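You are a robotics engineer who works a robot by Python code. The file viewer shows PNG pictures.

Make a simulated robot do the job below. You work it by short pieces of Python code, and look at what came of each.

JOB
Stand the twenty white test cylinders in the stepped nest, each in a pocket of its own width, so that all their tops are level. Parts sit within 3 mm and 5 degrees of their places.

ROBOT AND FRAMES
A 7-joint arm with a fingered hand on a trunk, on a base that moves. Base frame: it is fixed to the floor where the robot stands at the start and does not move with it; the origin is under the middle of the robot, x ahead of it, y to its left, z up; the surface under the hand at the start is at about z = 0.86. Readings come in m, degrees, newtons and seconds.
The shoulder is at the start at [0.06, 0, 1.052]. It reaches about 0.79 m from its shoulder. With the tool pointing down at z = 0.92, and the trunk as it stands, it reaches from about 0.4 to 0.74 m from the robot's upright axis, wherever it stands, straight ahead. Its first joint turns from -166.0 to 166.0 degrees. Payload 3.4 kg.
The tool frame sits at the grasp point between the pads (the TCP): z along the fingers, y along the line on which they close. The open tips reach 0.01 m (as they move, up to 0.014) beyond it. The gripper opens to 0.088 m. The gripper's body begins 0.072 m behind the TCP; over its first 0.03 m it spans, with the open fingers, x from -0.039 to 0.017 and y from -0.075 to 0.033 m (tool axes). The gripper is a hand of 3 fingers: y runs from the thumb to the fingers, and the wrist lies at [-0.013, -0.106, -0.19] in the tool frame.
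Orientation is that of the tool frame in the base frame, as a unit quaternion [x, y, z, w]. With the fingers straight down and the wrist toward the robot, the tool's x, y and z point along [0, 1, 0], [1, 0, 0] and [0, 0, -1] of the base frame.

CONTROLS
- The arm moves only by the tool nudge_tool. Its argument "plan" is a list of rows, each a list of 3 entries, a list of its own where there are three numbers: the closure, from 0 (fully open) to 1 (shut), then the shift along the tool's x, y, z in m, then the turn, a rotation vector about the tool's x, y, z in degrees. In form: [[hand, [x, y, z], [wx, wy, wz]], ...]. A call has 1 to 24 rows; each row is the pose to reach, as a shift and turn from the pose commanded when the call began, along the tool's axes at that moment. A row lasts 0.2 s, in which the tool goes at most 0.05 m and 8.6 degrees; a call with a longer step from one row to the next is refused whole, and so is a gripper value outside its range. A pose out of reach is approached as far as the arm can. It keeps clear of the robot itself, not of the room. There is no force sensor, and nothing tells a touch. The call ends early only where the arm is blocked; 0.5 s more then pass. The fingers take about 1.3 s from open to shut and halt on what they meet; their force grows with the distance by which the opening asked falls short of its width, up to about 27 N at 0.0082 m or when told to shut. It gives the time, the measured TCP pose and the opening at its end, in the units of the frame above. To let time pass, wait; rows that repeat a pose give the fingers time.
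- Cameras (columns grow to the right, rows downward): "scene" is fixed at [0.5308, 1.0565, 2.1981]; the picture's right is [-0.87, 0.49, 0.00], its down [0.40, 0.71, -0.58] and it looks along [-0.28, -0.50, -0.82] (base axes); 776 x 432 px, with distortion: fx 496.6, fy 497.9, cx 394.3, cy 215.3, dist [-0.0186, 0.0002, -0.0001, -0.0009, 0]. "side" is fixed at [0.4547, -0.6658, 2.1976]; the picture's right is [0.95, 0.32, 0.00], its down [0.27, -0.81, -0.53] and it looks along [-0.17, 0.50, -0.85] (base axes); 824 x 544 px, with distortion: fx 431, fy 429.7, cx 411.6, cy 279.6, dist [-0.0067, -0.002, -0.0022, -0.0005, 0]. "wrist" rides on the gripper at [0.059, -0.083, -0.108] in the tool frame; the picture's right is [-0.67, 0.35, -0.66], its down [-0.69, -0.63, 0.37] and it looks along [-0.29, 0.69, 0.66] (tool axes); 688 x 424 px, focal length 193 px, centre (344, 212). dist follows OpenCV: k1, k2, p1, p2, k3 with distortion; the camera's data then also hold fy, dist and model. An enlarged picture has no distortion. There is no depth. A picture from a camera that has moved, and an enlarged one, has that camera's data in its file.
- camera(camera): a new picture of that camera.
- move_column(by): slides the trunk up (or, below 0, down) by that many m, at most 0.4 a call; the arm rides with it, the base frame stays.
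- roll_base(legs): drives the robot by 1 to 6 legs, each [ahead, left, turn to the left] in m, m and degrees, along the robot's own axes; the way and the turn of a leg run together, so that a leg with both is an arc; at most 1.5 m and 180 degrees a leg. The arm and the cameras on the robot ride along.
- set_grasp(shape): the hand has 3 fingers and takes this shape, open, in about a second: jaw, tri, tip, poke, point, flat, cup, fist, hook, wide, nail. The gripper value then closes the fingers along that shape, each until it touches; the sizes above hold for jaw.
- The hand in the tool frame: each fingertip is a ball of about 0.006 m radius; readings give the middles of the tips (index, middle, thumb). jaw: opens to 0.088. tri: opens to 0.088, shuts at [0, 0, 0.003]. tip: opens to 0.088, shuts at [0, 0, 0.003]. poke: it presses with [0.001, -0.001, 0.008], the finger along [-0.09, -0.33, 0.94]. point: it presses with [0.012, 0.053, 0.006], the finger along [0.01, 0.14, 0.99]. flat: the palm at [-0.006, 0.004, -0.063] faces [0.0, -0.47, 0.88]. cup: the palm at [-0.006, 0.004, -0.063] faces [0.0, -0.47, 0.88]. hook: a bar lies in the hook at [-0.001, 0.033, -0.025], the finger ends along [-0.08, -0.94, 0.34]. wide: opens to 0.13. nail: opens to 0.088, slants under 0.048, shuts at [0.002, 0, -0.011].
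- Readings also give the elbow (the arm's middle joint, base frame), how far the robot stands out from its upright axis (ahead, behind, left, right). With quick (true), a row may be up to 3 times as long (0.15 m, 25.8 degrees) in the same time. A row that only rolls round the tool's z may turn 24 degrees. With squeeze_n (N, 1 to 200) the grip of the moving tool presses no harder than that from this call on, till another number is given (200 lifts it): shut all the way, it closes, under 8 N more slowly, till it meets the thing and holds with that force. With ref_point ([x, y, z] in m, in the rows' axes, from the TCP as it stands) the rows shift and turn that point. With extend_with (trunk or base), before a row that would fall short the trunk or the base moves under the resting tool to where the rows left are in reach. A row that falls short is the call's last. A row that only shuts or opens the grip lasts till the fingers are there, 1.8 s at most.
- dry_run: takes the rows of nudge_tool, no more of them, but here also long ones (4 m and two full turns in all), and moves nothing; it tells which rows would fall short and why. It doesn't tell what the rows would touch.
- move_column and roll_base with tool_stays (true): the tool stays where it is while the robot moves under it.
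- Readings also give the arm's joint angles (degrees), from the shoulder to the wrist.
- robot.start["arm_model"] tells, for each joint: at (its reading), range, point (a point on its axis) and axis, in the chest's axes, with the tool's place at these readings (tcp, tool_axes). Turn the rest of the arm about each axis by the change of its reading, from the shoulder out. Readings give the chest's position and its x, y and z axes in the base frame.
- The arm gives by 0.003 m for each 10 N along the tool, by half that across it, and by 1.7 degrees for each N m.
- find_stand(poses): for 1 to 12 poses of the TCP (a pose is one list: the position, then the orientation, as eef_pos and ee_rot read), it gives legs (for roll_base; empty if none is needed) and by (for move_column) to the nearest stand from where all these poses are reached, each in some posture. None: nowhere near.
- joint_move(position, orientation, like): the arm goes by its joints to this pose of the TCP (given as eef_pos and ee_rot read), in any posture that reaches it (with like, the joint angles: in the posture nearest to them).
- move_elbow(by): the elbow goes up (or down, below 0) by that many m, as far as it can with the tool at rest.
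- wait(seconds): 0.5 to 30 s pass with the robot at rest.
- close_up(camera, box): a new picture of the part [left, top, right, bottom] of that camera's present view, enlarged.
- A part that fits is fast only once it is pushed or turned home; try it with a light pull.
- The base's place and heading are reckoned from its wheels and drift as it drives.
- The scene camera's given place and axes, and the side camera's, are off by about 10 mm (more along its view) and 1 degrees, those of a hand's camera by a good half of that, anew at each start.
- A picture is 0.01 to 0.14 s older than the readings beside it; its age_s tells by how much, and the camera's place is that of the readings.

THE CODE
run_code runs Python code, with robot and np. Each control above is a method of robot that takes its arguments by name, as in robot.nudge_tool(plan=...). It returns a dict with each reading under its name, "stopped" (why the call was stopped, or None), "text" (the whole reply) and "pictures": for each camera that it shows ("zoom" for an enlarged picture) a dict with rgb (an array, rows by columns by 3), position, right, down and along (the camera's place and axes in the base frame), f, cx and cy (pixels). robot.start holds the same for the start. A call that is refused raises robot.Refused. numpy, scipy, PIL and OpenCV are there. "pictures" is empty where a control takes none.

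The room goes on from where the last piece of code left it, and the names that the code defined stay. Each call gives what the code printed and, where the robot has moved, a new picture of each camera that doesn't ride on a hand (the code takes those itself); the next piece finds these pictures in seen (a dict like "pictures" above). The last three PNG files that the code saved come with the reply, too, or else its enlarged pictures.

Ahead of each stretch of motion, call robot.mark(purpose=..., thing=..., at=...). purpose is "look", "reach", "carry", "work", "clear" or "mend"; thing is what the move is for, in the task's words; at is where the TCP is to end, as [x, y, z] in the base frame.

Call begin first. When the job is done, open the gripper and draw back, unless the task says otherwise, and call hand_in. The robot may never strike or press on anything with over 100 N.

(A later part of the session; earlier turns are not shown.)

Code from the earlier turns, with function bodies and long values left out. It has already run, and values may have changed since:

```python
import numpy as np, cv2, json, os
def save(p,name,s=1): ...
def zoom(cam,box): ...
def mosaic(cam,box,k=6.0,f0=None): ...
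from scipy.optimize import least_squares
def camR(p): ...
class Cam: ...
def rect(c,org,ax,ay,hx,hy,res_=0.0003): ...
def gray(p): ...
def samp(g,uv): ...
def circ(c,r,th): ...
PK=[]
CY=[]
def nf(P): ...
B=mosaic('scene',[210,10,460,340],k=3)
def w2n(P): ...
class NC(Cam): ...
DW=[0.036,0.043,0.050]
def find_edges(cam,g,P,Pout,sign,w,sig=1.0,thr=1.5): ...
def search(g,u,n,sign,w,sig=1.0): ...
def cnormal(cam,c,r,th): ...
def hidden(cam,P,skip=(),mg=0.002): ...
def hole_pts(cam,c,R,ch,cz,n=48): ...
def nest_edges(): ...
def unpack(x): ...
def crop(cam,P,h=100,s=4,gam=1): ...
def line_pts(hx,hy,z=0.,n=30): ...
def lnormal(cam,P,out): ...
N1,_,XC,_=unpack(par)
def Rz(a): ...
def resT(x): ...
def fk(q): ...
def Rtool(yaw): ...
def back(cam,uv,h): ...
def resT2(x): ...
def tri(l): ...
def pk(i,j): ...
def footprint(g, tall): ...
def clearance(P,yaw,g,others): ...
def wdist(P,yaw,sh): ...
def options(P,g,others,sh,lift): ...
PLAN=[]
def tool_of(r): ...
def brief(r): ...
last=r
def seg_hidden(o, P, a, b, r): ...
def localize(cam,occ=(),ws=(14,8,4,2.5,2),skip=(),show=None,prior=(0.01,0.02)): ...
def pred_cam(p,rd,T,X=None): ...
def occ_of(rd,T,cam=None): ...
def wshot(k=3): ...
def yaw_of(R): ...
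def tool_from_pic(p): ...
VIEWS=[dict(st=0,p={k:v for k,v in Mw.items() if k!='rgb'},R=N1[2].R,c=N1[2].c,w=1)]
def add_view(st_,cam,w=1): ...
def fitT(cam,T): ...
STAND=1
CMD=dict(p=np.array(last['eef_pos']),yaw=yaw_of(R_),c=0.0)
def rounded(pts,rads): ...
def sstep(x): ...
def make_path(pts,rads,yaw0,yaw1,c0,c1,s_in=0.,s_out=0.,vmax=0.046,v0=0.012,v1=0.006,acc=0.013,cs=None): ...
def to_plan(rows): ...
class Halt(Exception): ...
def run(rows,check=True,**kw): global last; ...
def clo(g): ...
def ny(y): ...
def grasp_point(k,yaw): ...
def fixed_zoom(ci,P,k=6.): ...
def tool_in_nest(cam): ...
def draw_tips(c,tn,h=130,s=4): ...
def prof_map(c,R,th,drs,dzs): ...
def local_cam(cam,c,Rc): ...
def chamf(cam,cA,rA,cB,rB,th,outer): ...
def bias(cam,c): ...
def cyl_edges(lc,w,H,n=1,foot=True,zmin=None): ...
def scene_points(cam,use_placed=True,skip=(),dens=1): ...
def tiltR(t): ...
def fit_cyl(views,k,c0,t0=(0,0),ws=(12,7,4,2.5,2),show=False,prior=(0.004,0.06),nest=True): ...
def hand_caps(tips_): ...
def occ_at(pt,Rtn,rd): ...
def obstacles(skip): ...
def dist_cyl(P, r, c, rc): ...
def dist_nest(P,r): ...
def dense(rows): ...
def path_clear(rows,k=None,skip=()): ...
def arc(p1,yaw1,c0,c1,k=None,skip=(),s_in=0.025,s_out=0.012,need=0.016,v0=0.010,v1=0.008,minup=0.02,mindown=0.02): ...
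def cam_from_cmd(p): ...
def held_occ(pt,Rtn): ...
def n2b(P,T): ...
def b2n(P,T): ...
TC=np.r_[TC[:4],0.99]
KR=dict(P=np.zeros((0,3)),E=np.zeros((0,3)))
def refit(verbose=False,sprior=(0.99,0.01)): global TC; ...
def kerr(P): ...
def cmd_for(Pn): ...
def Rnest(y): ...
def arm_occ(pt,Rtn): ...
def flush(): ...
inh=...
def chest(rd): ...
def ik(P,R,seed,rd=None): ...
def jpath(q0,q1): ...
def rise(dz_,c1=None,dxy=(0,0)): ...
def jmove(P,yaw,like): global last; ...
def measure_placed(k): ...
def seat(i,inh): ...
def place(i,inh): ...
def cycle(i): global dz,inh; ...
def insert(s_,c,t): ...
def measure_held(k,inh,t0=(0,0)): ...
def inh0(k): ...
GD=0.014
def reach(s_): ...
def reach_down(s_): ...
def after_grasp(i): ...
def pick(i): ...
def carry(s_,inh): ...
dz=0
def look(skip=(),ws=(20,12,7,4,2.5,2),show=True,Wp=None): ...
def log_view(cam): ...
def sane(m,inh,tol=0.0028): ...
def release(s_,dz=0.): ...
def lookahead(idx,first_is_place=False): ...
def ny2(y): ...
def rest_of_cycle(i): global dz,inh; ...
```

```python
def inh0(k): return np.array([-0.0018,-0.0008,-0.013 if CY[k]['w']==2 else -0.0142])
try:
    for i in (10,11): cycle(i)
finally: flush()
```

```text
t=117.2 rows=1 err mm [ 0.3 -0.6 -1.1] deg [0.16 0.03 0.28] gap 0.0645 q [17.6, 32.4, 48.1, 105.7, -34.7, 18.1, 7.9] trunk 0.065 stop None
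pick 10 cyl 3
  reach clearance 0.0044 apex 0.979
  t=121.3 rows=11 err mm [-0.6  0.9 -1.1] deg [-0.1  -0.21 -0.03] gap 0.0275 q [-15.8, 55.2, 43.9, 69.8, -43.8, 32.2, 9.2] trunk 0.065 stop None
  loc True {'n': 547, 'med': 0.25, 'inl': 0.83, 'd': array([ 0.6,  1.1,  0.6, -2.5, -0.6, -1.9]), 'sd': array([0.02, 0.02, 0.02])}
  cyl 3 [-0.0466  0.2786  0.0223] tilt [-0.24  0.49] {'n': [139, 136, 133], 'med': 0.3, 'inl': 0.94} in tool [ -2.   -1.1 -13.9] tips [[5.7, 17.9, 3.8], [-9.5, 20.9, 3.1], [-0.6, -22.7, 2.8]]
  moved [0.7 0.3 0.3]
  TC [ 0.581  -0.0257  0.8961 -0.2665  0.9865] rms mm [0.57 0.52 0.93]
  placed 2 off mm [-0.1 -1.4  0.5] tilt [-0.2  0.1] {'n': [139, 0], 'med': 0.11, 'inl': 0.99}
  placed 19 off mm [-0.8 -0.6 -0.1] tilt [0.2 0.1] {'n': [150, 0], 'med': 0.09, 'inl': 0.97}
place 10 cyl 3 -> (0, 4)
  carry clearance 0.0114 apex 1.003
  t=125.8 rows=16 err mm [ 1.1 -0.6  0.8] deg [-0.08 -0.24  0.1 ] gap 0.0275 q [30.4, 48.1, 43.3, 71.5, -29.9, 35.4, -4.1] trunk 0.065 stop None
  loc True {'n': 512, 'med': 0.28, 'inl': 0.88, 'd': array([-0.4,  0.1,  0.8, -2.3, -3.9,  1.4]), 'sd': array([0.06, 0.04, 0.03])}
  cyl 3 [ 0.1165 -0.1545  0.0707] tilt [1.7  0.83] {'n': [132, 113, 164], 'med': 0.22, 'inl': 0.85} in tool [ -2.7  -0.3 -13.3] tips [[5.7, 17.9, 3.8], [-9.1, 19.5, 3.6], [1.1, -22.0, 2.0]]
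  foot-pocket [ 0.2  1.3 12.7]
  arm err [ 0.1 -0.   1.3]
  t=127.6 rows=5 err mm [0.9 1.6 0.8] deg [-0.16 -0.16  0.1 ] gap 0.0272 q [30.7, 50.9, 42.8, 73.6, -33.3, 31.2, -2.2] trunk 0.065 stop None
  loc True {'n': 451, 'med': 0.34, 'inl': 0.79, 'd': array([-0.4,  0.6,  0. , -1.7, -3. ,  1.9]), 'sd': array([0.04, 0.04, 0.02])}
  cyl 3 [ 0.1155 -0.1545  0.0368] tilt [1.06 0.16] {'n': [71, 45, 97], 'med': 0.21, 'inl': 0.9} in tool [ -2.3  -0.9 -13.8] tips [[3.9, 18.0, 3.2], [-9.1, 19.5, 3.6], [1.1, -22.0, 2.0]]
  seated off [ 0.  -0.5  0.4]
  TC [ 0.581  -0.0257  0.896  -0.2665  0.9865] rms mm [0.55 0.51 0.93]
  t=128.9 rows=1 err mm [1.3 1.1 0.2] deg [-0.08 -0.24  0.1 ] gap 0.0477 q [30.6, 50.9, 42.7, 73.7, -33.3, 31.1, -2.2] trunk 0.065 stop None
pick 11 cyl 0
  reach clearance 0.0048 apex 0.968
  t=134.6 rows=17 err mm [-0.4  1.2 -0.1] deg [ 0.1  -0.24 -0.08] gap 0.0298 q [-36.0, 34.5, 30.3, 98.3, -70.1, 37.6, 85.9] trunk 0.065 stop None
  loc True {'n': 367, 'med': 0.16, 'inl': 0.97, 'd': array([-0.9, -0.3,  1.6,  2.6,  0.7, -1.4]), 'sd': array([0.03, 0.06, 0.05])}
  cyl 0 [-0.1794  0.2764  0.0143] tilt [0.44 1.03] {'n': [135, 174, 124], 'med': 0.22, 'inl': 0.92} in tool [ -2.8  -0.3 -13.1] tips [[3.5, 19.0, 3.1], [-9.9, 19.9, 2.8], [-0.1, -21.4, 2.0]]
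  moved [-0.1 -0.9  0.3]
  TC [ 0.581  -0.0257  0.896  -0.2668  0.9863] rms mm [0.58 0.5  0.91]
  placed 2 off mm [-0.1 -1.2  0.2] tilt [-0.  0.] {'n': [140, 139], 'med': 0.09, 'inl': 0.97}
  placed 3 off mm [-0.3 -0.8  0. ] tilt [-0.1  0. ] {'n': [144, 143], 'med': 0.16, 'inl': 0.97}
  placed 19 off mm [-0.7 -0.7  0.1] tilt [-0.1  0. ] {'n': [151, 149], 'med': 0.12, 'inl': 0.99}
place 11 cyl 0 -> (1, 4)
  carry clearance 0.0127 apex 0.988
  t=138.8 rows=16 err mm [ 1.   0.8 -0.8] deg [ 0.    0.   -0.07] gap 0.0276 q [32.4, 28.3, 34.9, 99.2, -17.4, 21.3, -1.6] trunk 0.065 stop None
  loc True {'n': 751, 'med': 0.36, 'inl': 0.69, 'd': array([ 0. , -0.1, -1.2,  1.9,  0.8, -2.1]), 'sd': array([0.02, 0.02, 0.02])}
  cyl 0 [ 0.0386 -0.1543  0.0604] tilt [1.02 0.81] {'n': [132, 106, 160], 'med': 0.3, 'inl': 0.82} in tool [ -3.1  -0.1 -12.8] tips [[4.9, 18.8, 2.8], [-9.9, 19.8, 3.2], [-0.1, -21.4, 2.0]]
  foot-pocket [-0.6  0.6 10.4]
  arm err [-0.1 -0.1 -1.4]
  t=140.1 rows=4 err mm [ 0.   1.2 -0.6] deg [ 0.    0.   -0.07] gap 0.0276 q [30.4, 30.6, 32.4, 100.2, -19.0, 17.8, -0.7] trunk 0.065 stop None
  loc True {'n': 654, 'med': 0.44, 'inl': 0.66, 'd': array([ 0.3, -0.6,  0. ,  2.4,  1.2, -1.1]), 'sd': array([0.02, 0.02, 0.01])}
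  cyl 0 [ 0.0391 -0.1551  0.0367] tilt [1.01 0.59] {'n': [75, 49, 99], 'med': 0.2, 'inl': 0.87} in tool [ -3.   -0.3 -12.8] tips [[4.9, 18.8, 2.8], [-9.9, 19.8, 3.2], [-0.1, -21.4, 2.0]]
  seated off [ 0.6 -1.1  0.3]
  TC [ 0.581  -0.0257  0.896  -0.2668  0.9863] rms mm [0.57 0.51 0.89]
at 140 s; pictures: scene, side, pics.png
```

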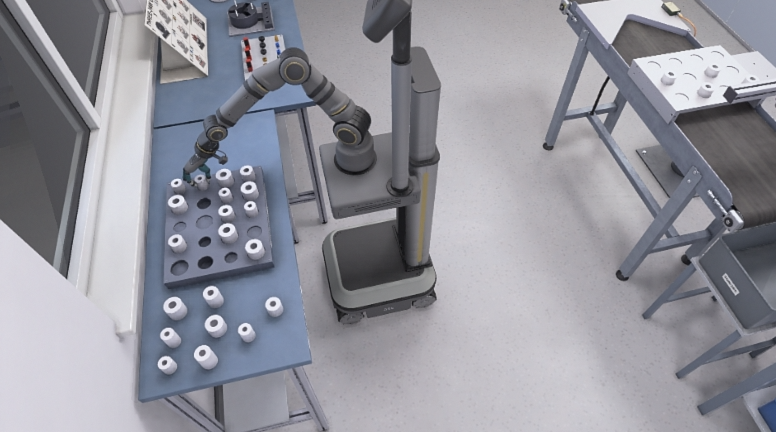

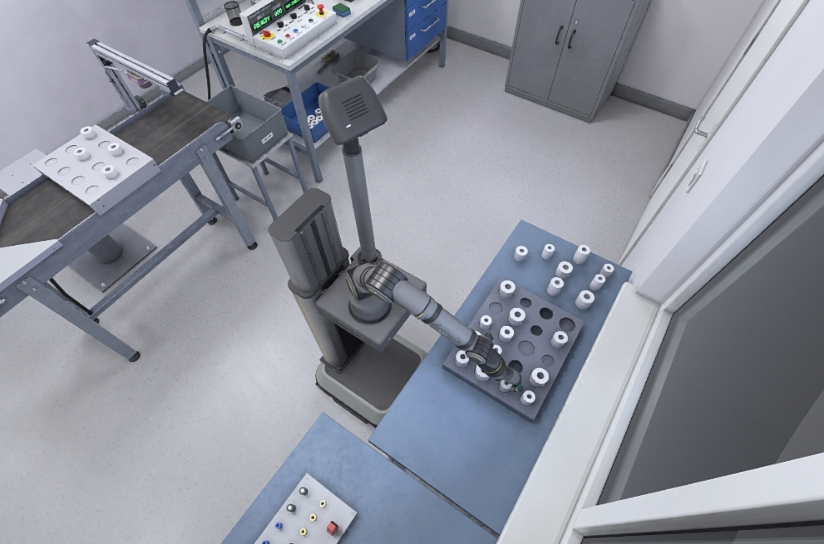

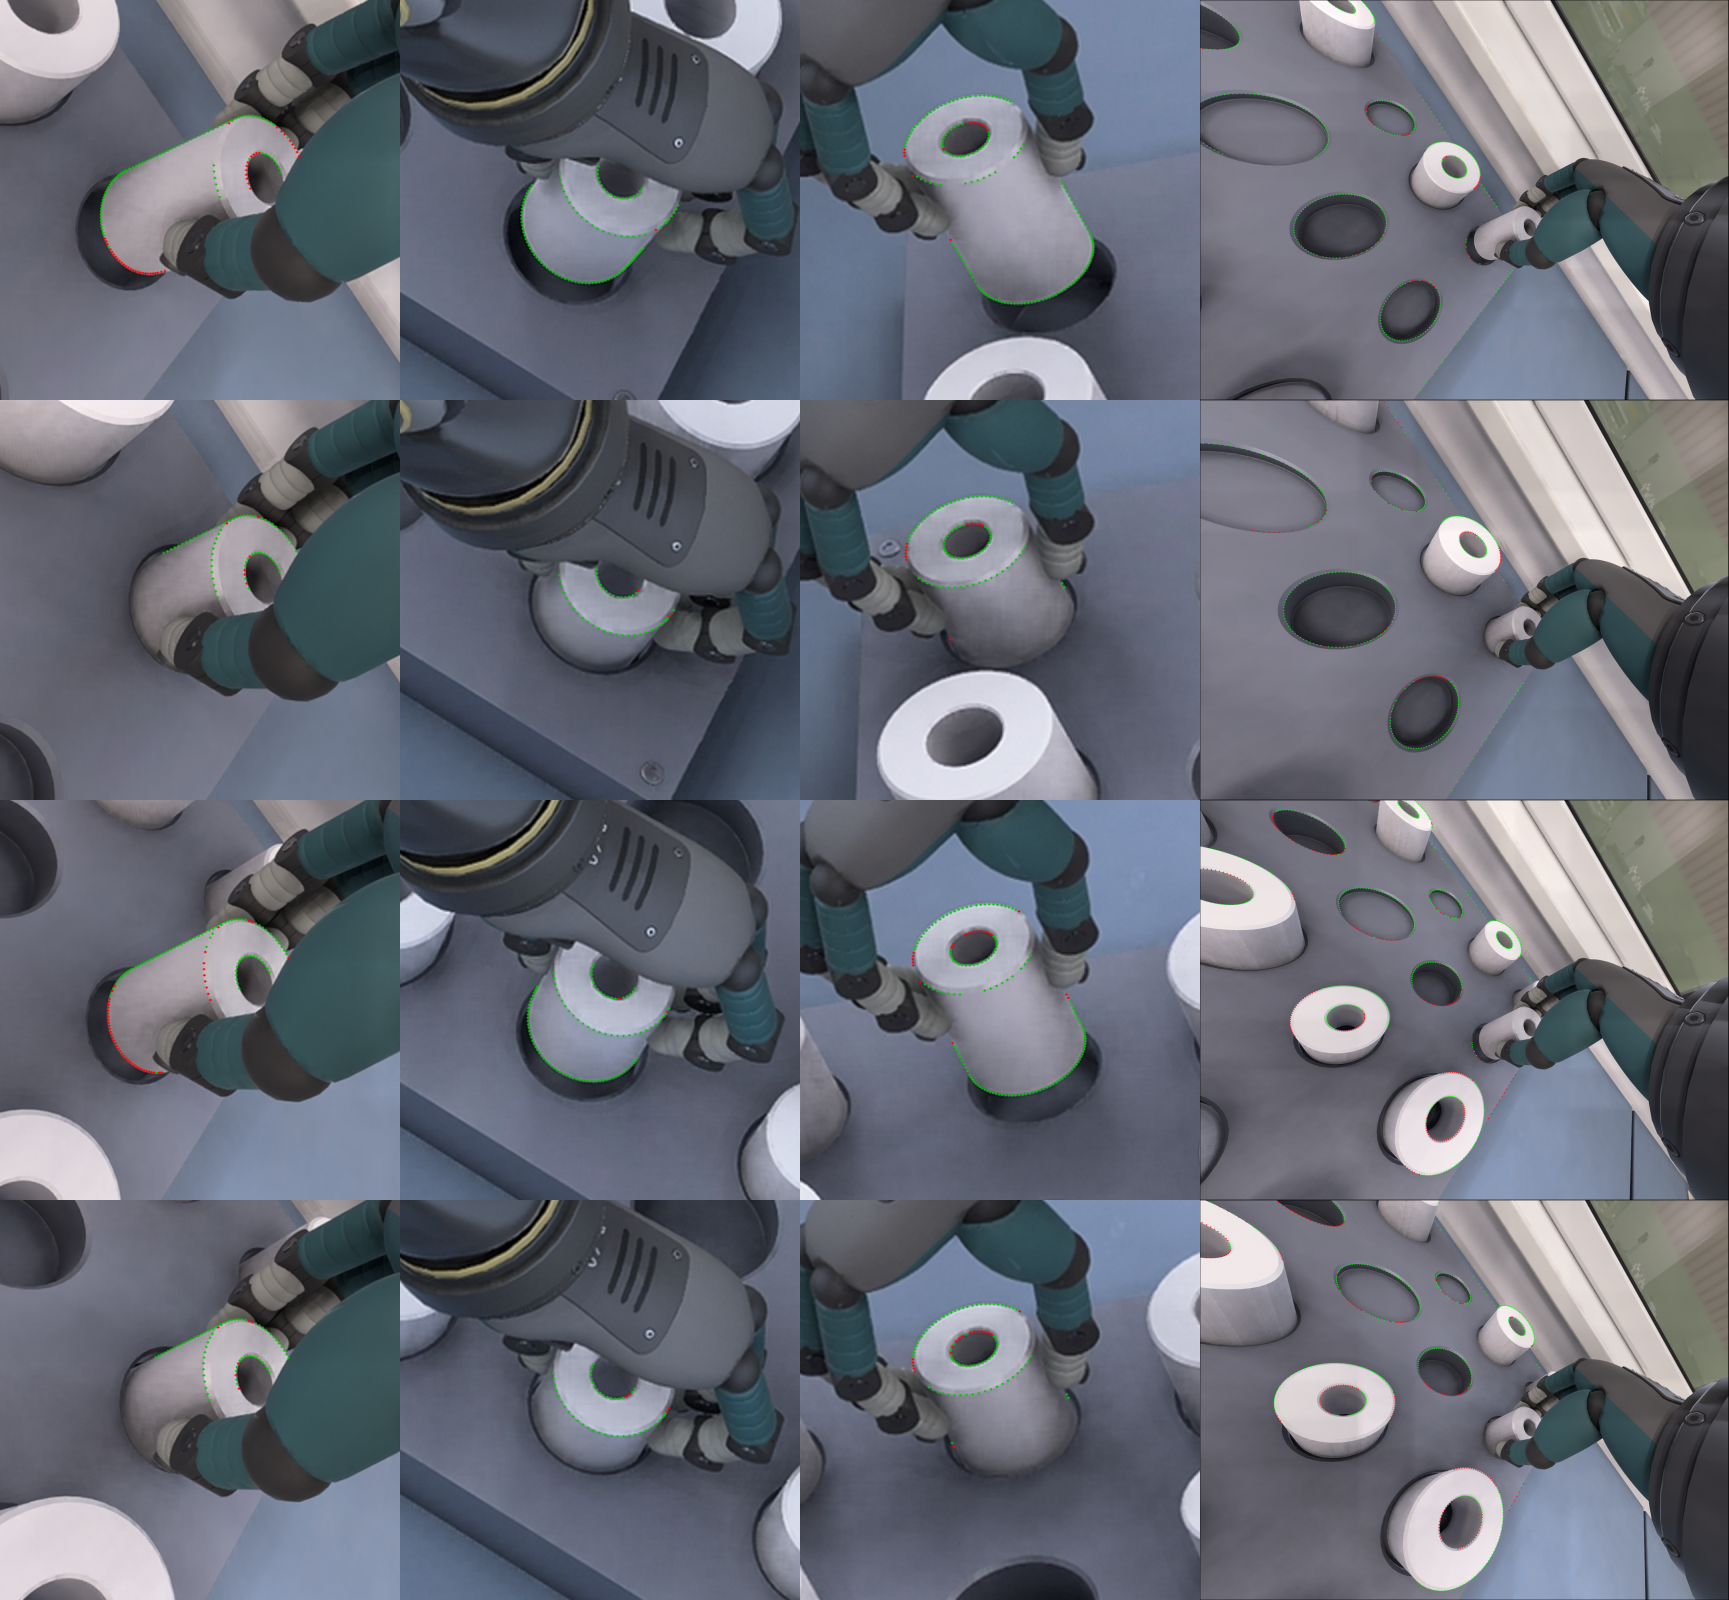

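```python
try: cycle(12)
finally: flush()
import itertools, functools
rem={6:(1,3),8:(0,0),7:(1,0),9:(1,1),10:(0,2),5:(1,2),4:(2,0)}
SB=np.array([-0.455,0.225,0.161])
@functools.lru_cache(None)
def step(done,k):
    oth=[]
    for kk,c in enumerate(CY):
        if kk==k: continue
        P=pk(*rem[kk])['n']+[0,0,0.036] if kk in done else (pk(3,1)['n']+[0,0,0.036] if kk==1 else c['n'])
        oth.append((P,DW[c['w']]/2))
    c=CY[k]; D=DW[c['w']]; a=options(c['n']-[0,0,GD],D+0.017,oth,SB,0.1); b=options(pk(*rem[k])['n']+[0,0,0.036-GD],D+0.013,oth,SB,0.08)
    tot=a[:,0][:,None]+b[:,0][None]+((a[:,1][:,None]-b[:,1][None])/60)**2; ia,ib=np.unravel_index(tot.argmin(),tot.shape)
    return tot.min(),a[ia],b[ib]
best=min(((sum(step(frozenset(o[:n]),o[n])[0] for n in range(7)),o) for o in ((4,)+p for p in itertools.permutations([5,6,7,8,9,10]))))
print(best); PLANB=[]
for n,k in enumerate(best[1]):
    t_,a,b=step(frozenset(best[1][:n]),k); print(k,rem[k],a[1:].round(3),b[1:].round(3)); PLANB.append(dict(k=k,p=rem[k][0]*5+rem[k][1],ya=a[1],yb=b[1]))
sh=b2n(np.array(last['chest position'])+0.06*np.array(last['chest axes'][0]),TC); print('shoulder now',sh, 'heading in nest',last['robot x, y, heading'][2]-np.degrees(TC[3]))
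```

```text
t=141.4 rows=1 err mm [-0.1  1.1 -0.6] deg [ 0.    0.   -0.07] gap 0.0488 q [30.4, 30.6, 32.4, 100.2, -19.0, 17.8, -0.6] trunk 0.065 stop None
pick 12 cyl 1
  reach clearance 0.0051 apex 0.97
  t=147.4 rows=18 err mm [-0.1  1.2 -1.9] deg [ 0.1  -0.05 -0.22] gap 0.0334 q [-33.6, 48.3, 31.0, 78.1, -42.3, 25.0, 23.9] trunk 0.065 stop None
  loc False {'n': 8, 'med': 0.02, 'inl': 1.0, 'd': array([-0. , -0.2,  0.2, -0.2,  0.7,  0.8]), 'sd': array([10.  ,  7.19,  7.52])}
  cyl 1 [-0.1491  0.3433  0.0055] tilt [0.2  0.12] {'n': [123, 129, 102], 'med': 0.41, 'inl': 0.66} in tool [ -1.4  -1.1 -13.7] tips [[7.1, 21.8, 2.8], [-9.6, 21.5, 2.8], [0.0, -26.0, 2.2]]
  moved [-0.5  0.  -0.5]
  TC [ 0.581  -0.0257  0.896  -0.2668  0.9863] rms mm [0.57 0.51 0.89]
  placed 0 off mm [-0.1 -0.7  0.1] tilt [-0.1  0. ] {'n': [150, 149], 'med': 0.13, 'inl': 0.98}
place 12 cyl 1 -> (3, 1)
  carry clearance 0.012 apex 0.987
  t=150.4 rows=12 err mm [ 2.   0.5 -1.1] deg [-0.   -0.26  0.  ] gap 0.0332 q [33.6, 20.9, 63.6, 120.5, -9.2, 15.7, -19.4] trunk 0.065 stop None
  loc True {'n': 716, 'med': 0.18, 'inl': 0.95, 'd': array([ 2. , -0.7, -0.4,  0.6, -0.9,  1. ]), 'sd': array([0.02, 0.03, 0.03])}
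  cyl 1 [-0.112   0.0749  0.0542] tilt [0.5  1.12] {'n': [120, 132, 125], 'med': 0.26, 'inl': 0.96} in tool [ -3.5  -1.4 -14.1] tips [[6.0, 21.4, 2.5], [-9.0, 22.9, 3.3], [0.0, -26.0, 2.2]]
  foot-pocket [ 2.7 -1.8 12.2]
  arm err [ 2.1 -0.5 -0.3]
  t=151.8 rows=3 err mm [ 2.1  0.6 -0.8] deg [-0.   -0.26  0.  ] gap 0.0332 q [28.9, 22.1, 58.8, 121.8, -11.1, 12.4, -17.8] trunk 0.065 stop None
  loc True {'n': 684, 'med': 0.2, 'inl': 0.97, 'd': array([ 1. , -0.2, -0.6,  0.4, -1.6,  0.8]), 'sd': array([0.02, 0.03, 0.02])}
  cyl 1 [-0.1147  0.0763  0.0364] tilt [ 0.35 -0.12] {'n': [76, 83, 74], 'med': 0.24, 'inl': 0.92} in tool [ -4.   -1.7 -14.5] tips [[5.9, 20.7, 3.0], [-9.0, 22.9, 3.3], [0.0, -26.0, 2.2]]
  seated off [ 0.8 -0.7  0. ]
  TC [ 0.581  -0.0257  0.896  -0.2666  0.9864] rms mm [0.61 0.5  0.88]
(np.float64(3.676933337121116), (4, 5, 6, 7, 10, 8, 9))
4 (2, 0) [25.     0.031  0.324  0.348 24.953] [10.     0.013  0.334  0.356 -9.674]
5 (1, 2) [12.5    0.041  0.387  0.405 16.332] [-22.5     0.014   0.44    0.456 -24.51 ]
6 (1, 3) [0.    0.037 0.372 0.395 5.957] [-40.      0.013   0.475   0.49  -31.465]
7 (1, 0) [25.     0.045  0.446  0.467 24.709] [ 2.5    0.016  0.401  0.419 -8.187]
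10 (0, 2) [15.     0.039  0.538  0.551 20.148] [-12.5     0.014   0.514   0.528 -21.524]
8 (0, 0) [12.5    0.048  0.485  0.501  5.696] [20.     0.013  0.493  0.507 -7.094]
9 (1, 1) [12.5    0.05   0.508  0.524 14.021] [ -7.5     0.013   0.417   0.434 -16.694]
shoulder now [-0.4852 -0.1522  0.1577] heading in nest 0.1761819244182039
at 152 s; pictures: scene, side, pics.png
```

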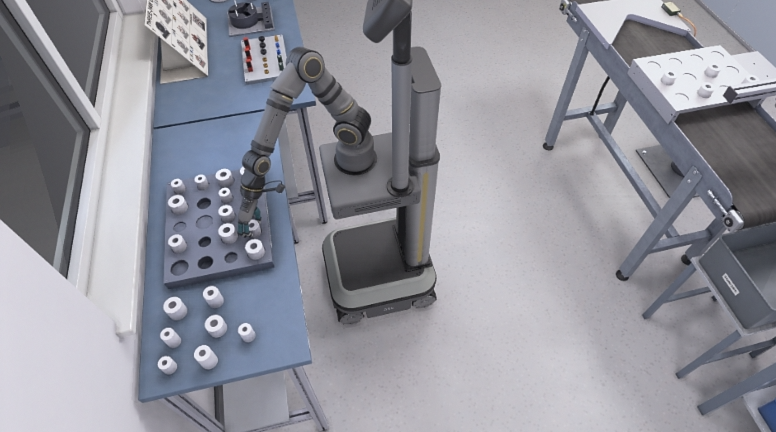

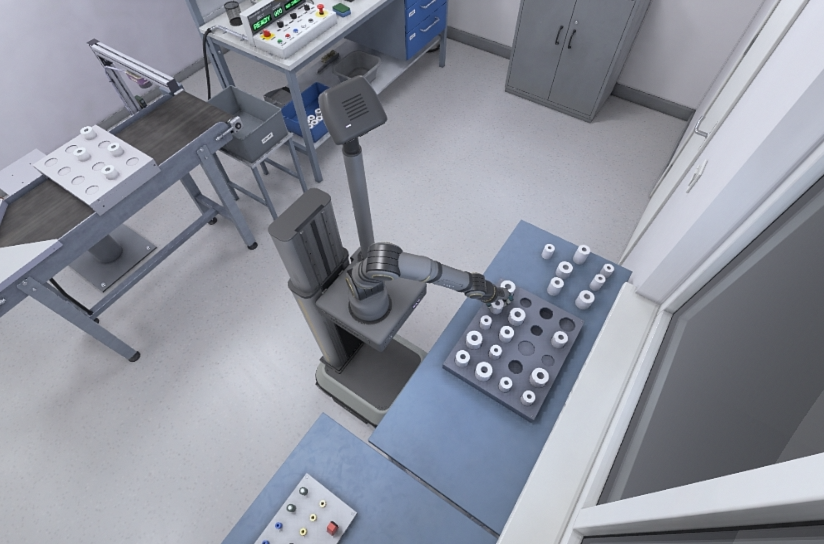

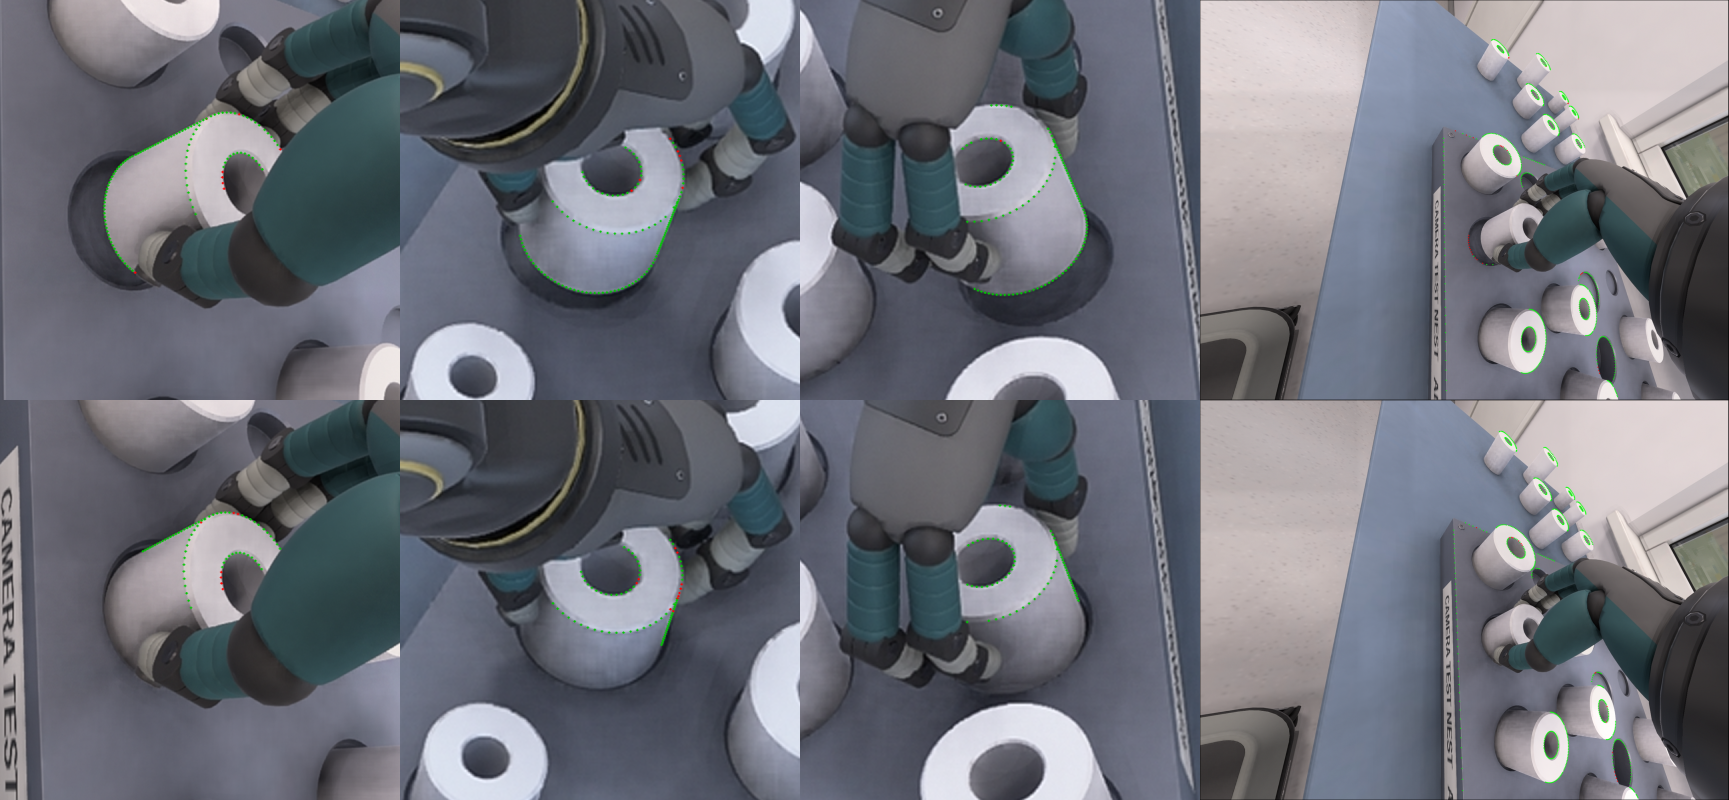

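```python
zf=-TC[2]/TC[4]
print('leg foot',N1[1].on(B).onz((260,697),zf),'base corner',N1[1].on(B).onz((462,968),zf))
Z=zoom('scene',[230,300,430,432]); save(Z,'a.png')
PLAN[13:]=PLANB
release(PLAN[12],dz)
p0=CMD['p'].copy(); p1=cmd_for(np.array([-0.105,0.02,0.115])); y1=ny2(25)
robot.mark(purpose='clear',thing='white test cylinder',at=p1.tolist())
rows=make_path([p0,np.r_[p0[:2],p1[2]],p1],[(0.05,0.05)],CMD['yaw'],y1,CMD['c'],clo(0.053),s_in=0.04,v0=0.012,v1=0.012); print(path_clear(rows).min())
run(rows); o=measure_placed(1)
```

```text
leg foot [-0.1697 -0.4695 -0.9084] base corner [-0.4142  0.1092 -0.9084]
  t=153.2 rows=1 err mm [ 0.5  0.2 -0.7] deg [-0.   -0.26  0.  ] gap 0.0551 q [28.6, 22.2, 58.5, 121.8, -11.2, 12.3, -17.8] trunk 0.065 stop None
0.004782640183330716
  t=155.1 rows=6 err mm [2.3 0.9 0. ] deg [0.07 0.09 0.09] gap 0.0541 q [90.6, 8.2, 115.6, 121.3, -13.5, 25.8, 7.8] trunk 0.065 stop None
  placed 1 off mm [ 0.8 -0.8  0.1] tilt [0. 0.] {'n': [107, 157], 'med': 0.11, 'inl': 0.98}
at 155 s; pictures: scene, side, a.png
```

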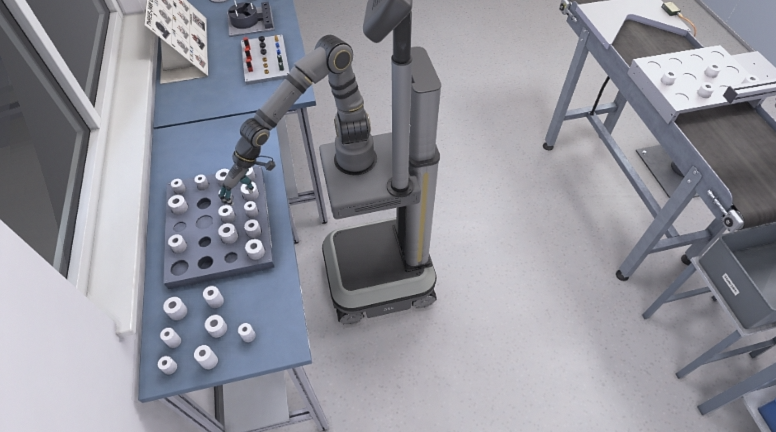

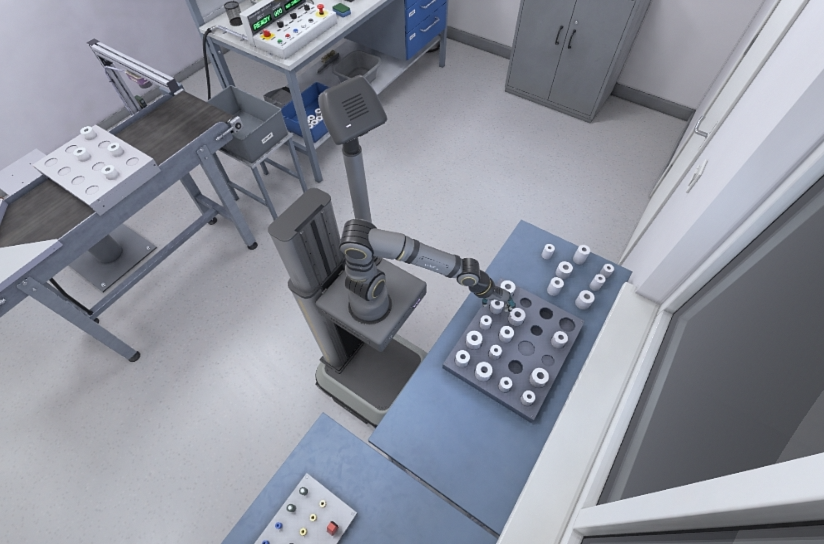

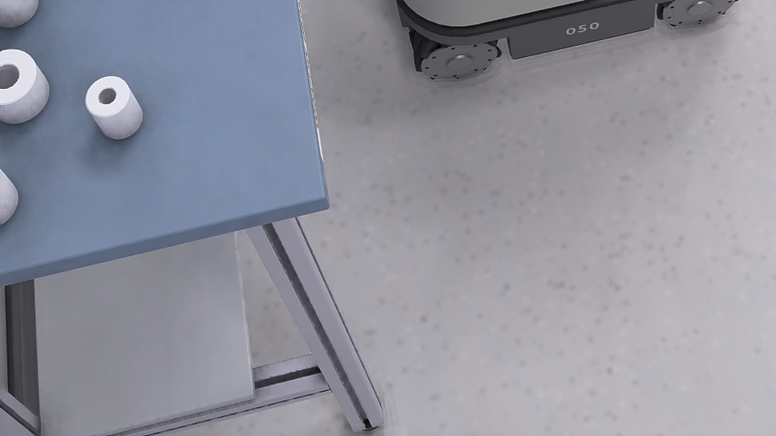

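```python
cam,pt,Rtn,occ,im=look(); print('before',((pt-b2n(CMD['p'],TC))*1000).round(1)); log_view(cam); refit()
before=last; TCA=TC.copy()
robot.mark(purpose='reach',thing='white test cylinder',at=cmd_for(CY[4]['n']-[0,0,GD]).tolist())
last=robot.roll_base(legs=[[0.031,0.372,0]]); brief(last)
def cyaw(rd): a=rd['chest axes'][0]; return np.arctan2(a[1],a[0])
dth=cyaw(last)-cyaw(before); c0_,c1_=np.array(before['chest position']),np.array(last['chest position']); c1_[2]=c0_[2]
CMD['p']=c1_+Rz(dth)@(CMD['p']-c0_); CMD['yaw']+=np.degrees(dth); print(np.degrees(dth),(np.array(last['eef_pos'])-CMD['p'])*1000)
STAND=2; KR.update(P=np.zeros((0,3)),E=np.zeros((0,3)))
cam,pt,Rtn,occ,im=look(ws=(40,28,20,12,7,4,2.5,2)); print('after',pt,((pt-b2n(CMD['p'],TC))*1000).round(1),yaw_of(Rtn)-(CMD['yaw']-np.degrees(TC[3]))); save(im,'a.png',0.7)
```

```text
loc True {'n': 1031, 'med': 0.15, 'inl': 0.98, 'd': array([ 1.6, -0.1,  0.1,  0.9,  5.1,  4.1]), 'sd': array([0.03, 0.03, 0.03])}
before [ 1.2  0.5 -0.2]
  TC [ 0.5809 -0.0257  0.896  -0.2665  0.9864] rms mm [0.65 0.49 0.86]
{'stopped': None, 'clock': 157.5, 'eef_pos': [0.6147, 0.3708, 1.0083], 'ee_rot': [0.643, 0.766, 0.0, -0.001], 'finger_gap': 0.0541, 'joint angles': [90.6, 8.3, 115.5, 121.4, -13.6, 25.8, 7.7], 'robot x, y, heading': [0.1476, 0.3191, -15.2], 'chest position': [0.1484, 0.3204, 1.0514]}
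0.07789078905000199 [ 2.0716  0.5635 -0.8958]
  loc True {'n': 371, 'med': 0.22, 'inl': 0.94, 'd': array([ 3.5, -3.7, -0.4, -1.3,  4.9,  4.2]), 'sd': array([0.09, 0.06, 0.11])}
after [-0.0717  0.3922  0.1139] [ 3.  -3.4 -0.9] 0.23866020228926743
at 158 s; pictures: scene, side, a.png
```

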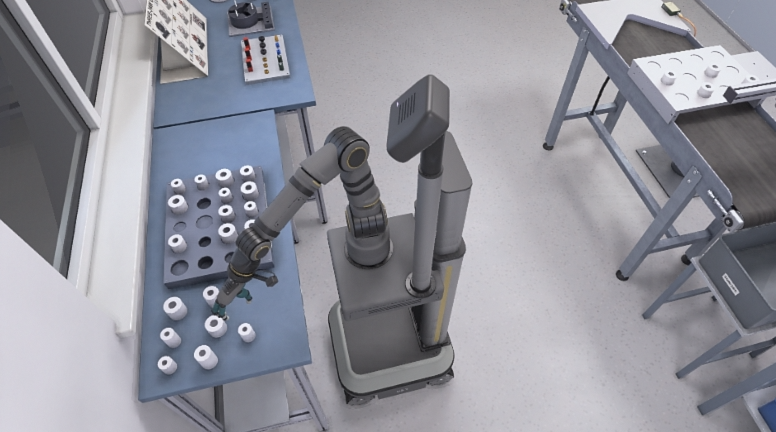

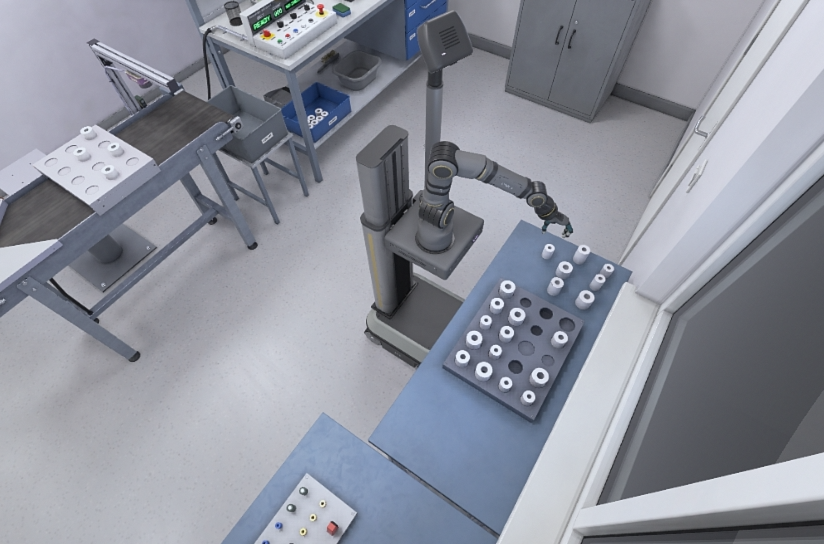

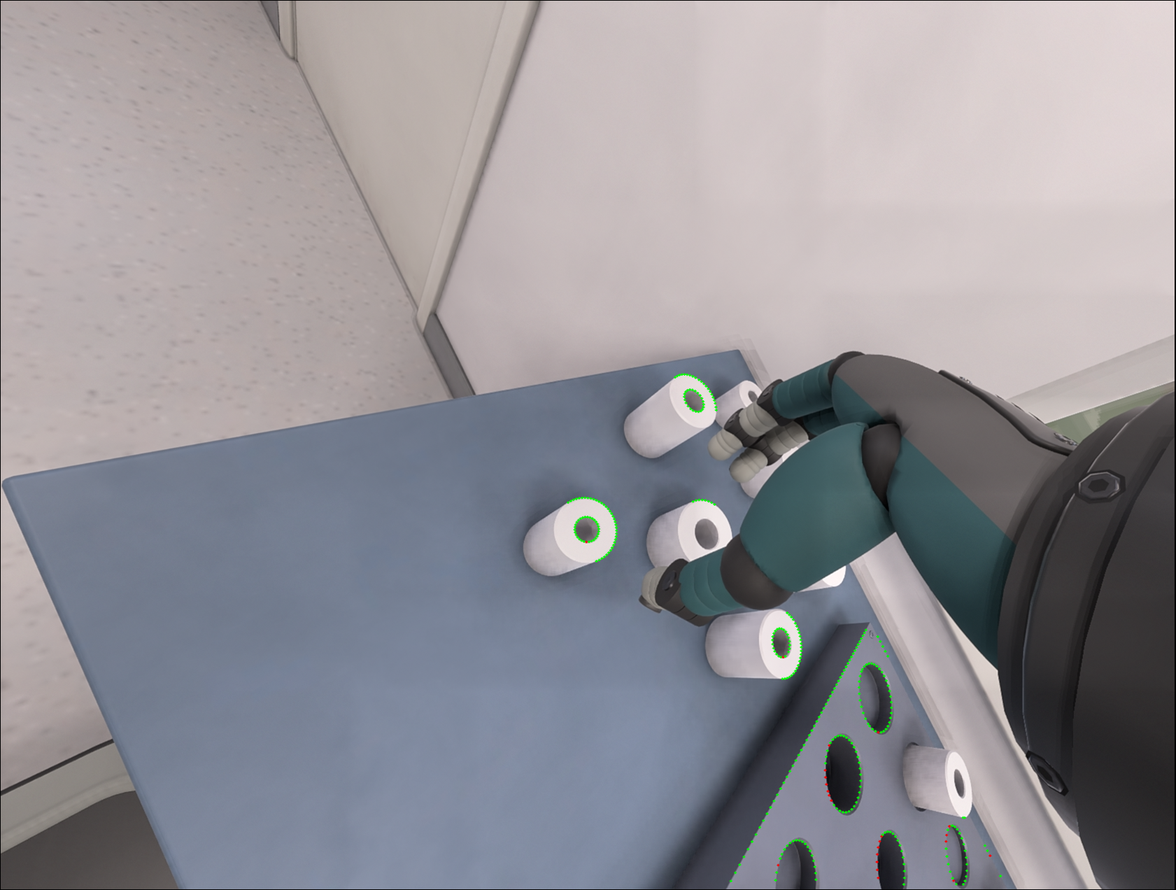

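```python
dlt=(pt-b2n(CMD['p'],TC))-np.array([0.0009,0.0004,-0.0002]); TC=TC.copy(); TC[:3]-=TC[4]*Rz(TC[3])@dlt; TCB=TC.copy(); print(TC)
def refit(verbose=False):
    global TC
    V=[v for v in VIEWS if v['st']==STAND and 'cmd' in v]; D_=[]
    for v in V:
        c=NC(dict(f=1,cx=0,cy=0),v['R'],v['c']); pt,R=tool_in_nest(c); D_.append((v['cmd'][0],v['cmd'][1],pt,yaw_of(R)))
    Pq=n2b(np.array([-0.07,0.39,0.11]),TCB)
    def f(x): return np.r_[np.concatenate([(b2n(p,x)-pt)/0.0007 for p,y,pt,yn in D_]+[np.zeros(0)]),(x[4]-TCB[4])/0.001,(x[3]-TCB[3])/0.003,(b2n(Pq,x)-b2n(Pq,TCB))/0.001]
    s=least_squares(f,TC,x_scale=0.001); TC=s.x
    if D_:
        E=np.array([pt-b2n(p,TC) for p,y,pt,yn in D_]); KR.update(P=np.array([d[2] for d in D_]),E=E); print('  TC',TC,'rms mm',(np.sqrt((E**2).mean(0))*1000).round(2))
print(lookahead([13,14,15]))
try:
    reach_down(PLAN[13]); inh=after_grasp(13); dz=place(13,inh)
finally: flush()
```

```text
[ 0.5799 -0.0215  0.8967 -0.2665  0.9864]
every row is in reach
  clearance 0.006748036979948965
  t=160.6 rows=6 err mm [ 2.3  1.8 -0.7] deg [-0.01  0.16  0.25] gap 0.0279 q [118.9, -16.3, 140.5, 126.3, 70.0, 10.3, -65.4] trunk 0.065 stop None
  loc False {'n': 53, 'med': 0.1, 'inl': 1.0, 'd': array([-1. , -1.5,  0.9,  0.8,  3.6,  9.7]), 'sd': array([0.25, 0.39, 0.33])}
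  cyl 4 [-0.0663  0.406   0.0141] tilt [0.06 0.55] {'n': [133, 173, 133], 'med': 0.35, 'inl': 0.87} in tool [ -1.7  -0.6 -14.3] tips [[5.9, 18.7, 3.2], [-9.2, 20.0, 2.4], [0.2, -21.8, 2.6]]
  moved [0.2 0.2 0.1]
place 13 cyl 4 -> (2, 0)
  carry clearance 0.0117 apex 0.964
  t=163.4 rows=11 err mm [5.  0.1 1.1] deg [-0.15  0.33  0.49] gap 0.0265 q [75.4, 14.2, 62.9, 122.9, 11.1, 17.5, -37.0] trunk 0.065 stop None
  loc True {'n': 819, 'med': 0.29, 'inl': 0.86, 'd': array([ 3.3, -0. ,  2. , -1.5,  5.5,  7. ]), 'sd': array([0.03, 0.03, 0.03])}
  cyl 4 [-0.0359  0.1539  0.0634] tilt [0.09 0.36] {'n': [132, 156, 164], 'med': 0.29, 'inl': 0.88} in tool [ -2.2  -1.2 -14.2] tips [[5.7, 18.3, 2.8], [-10.0, 18.4, 3.4], [0.2, -21.8, 2.6]]
  foot-pocket [ 2.3  0.  13.4]
  arm err [3.  0.5 1.5]
  t=165.0 rows=4 err mm [4.3 0.8 0.2] deg [-0.15  0.33  0.49] gap 0.0267 q [70.7, 17.6, 58.0, 125.0, 8.2, 12.5, -36.2] trunk 0.065 stop None
  loc True {'n': 668, 'med': 0.29, 'inl': 0.79, 'd': array([ 1.7,  0.5,  1.7, -2.1,  6.1,  6.1]), 'sd': array([0.02, 0.02, 0.03])}
  cyl 4 [-0.039   0.1545  0.0369] tilt [0.15 0.39] {'n': [74, 89, 100], 'med': 0.29, 'inl': 0.87} in tool [ -2.2  -1.  -14.3] tips [[5.7, 18.3, 2.8], [-10.0, 18.4, 3.4], [0.2, -21.8, 2.6]]
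  seated off [-0.5  0.5  0.5]
  TC [ 0.5787 -0.0218  0.8959 -0.2679  0.9866] rms mm [0.29 0.25 0.37]
at 165 s; pictures: scene, side, pics.png
```

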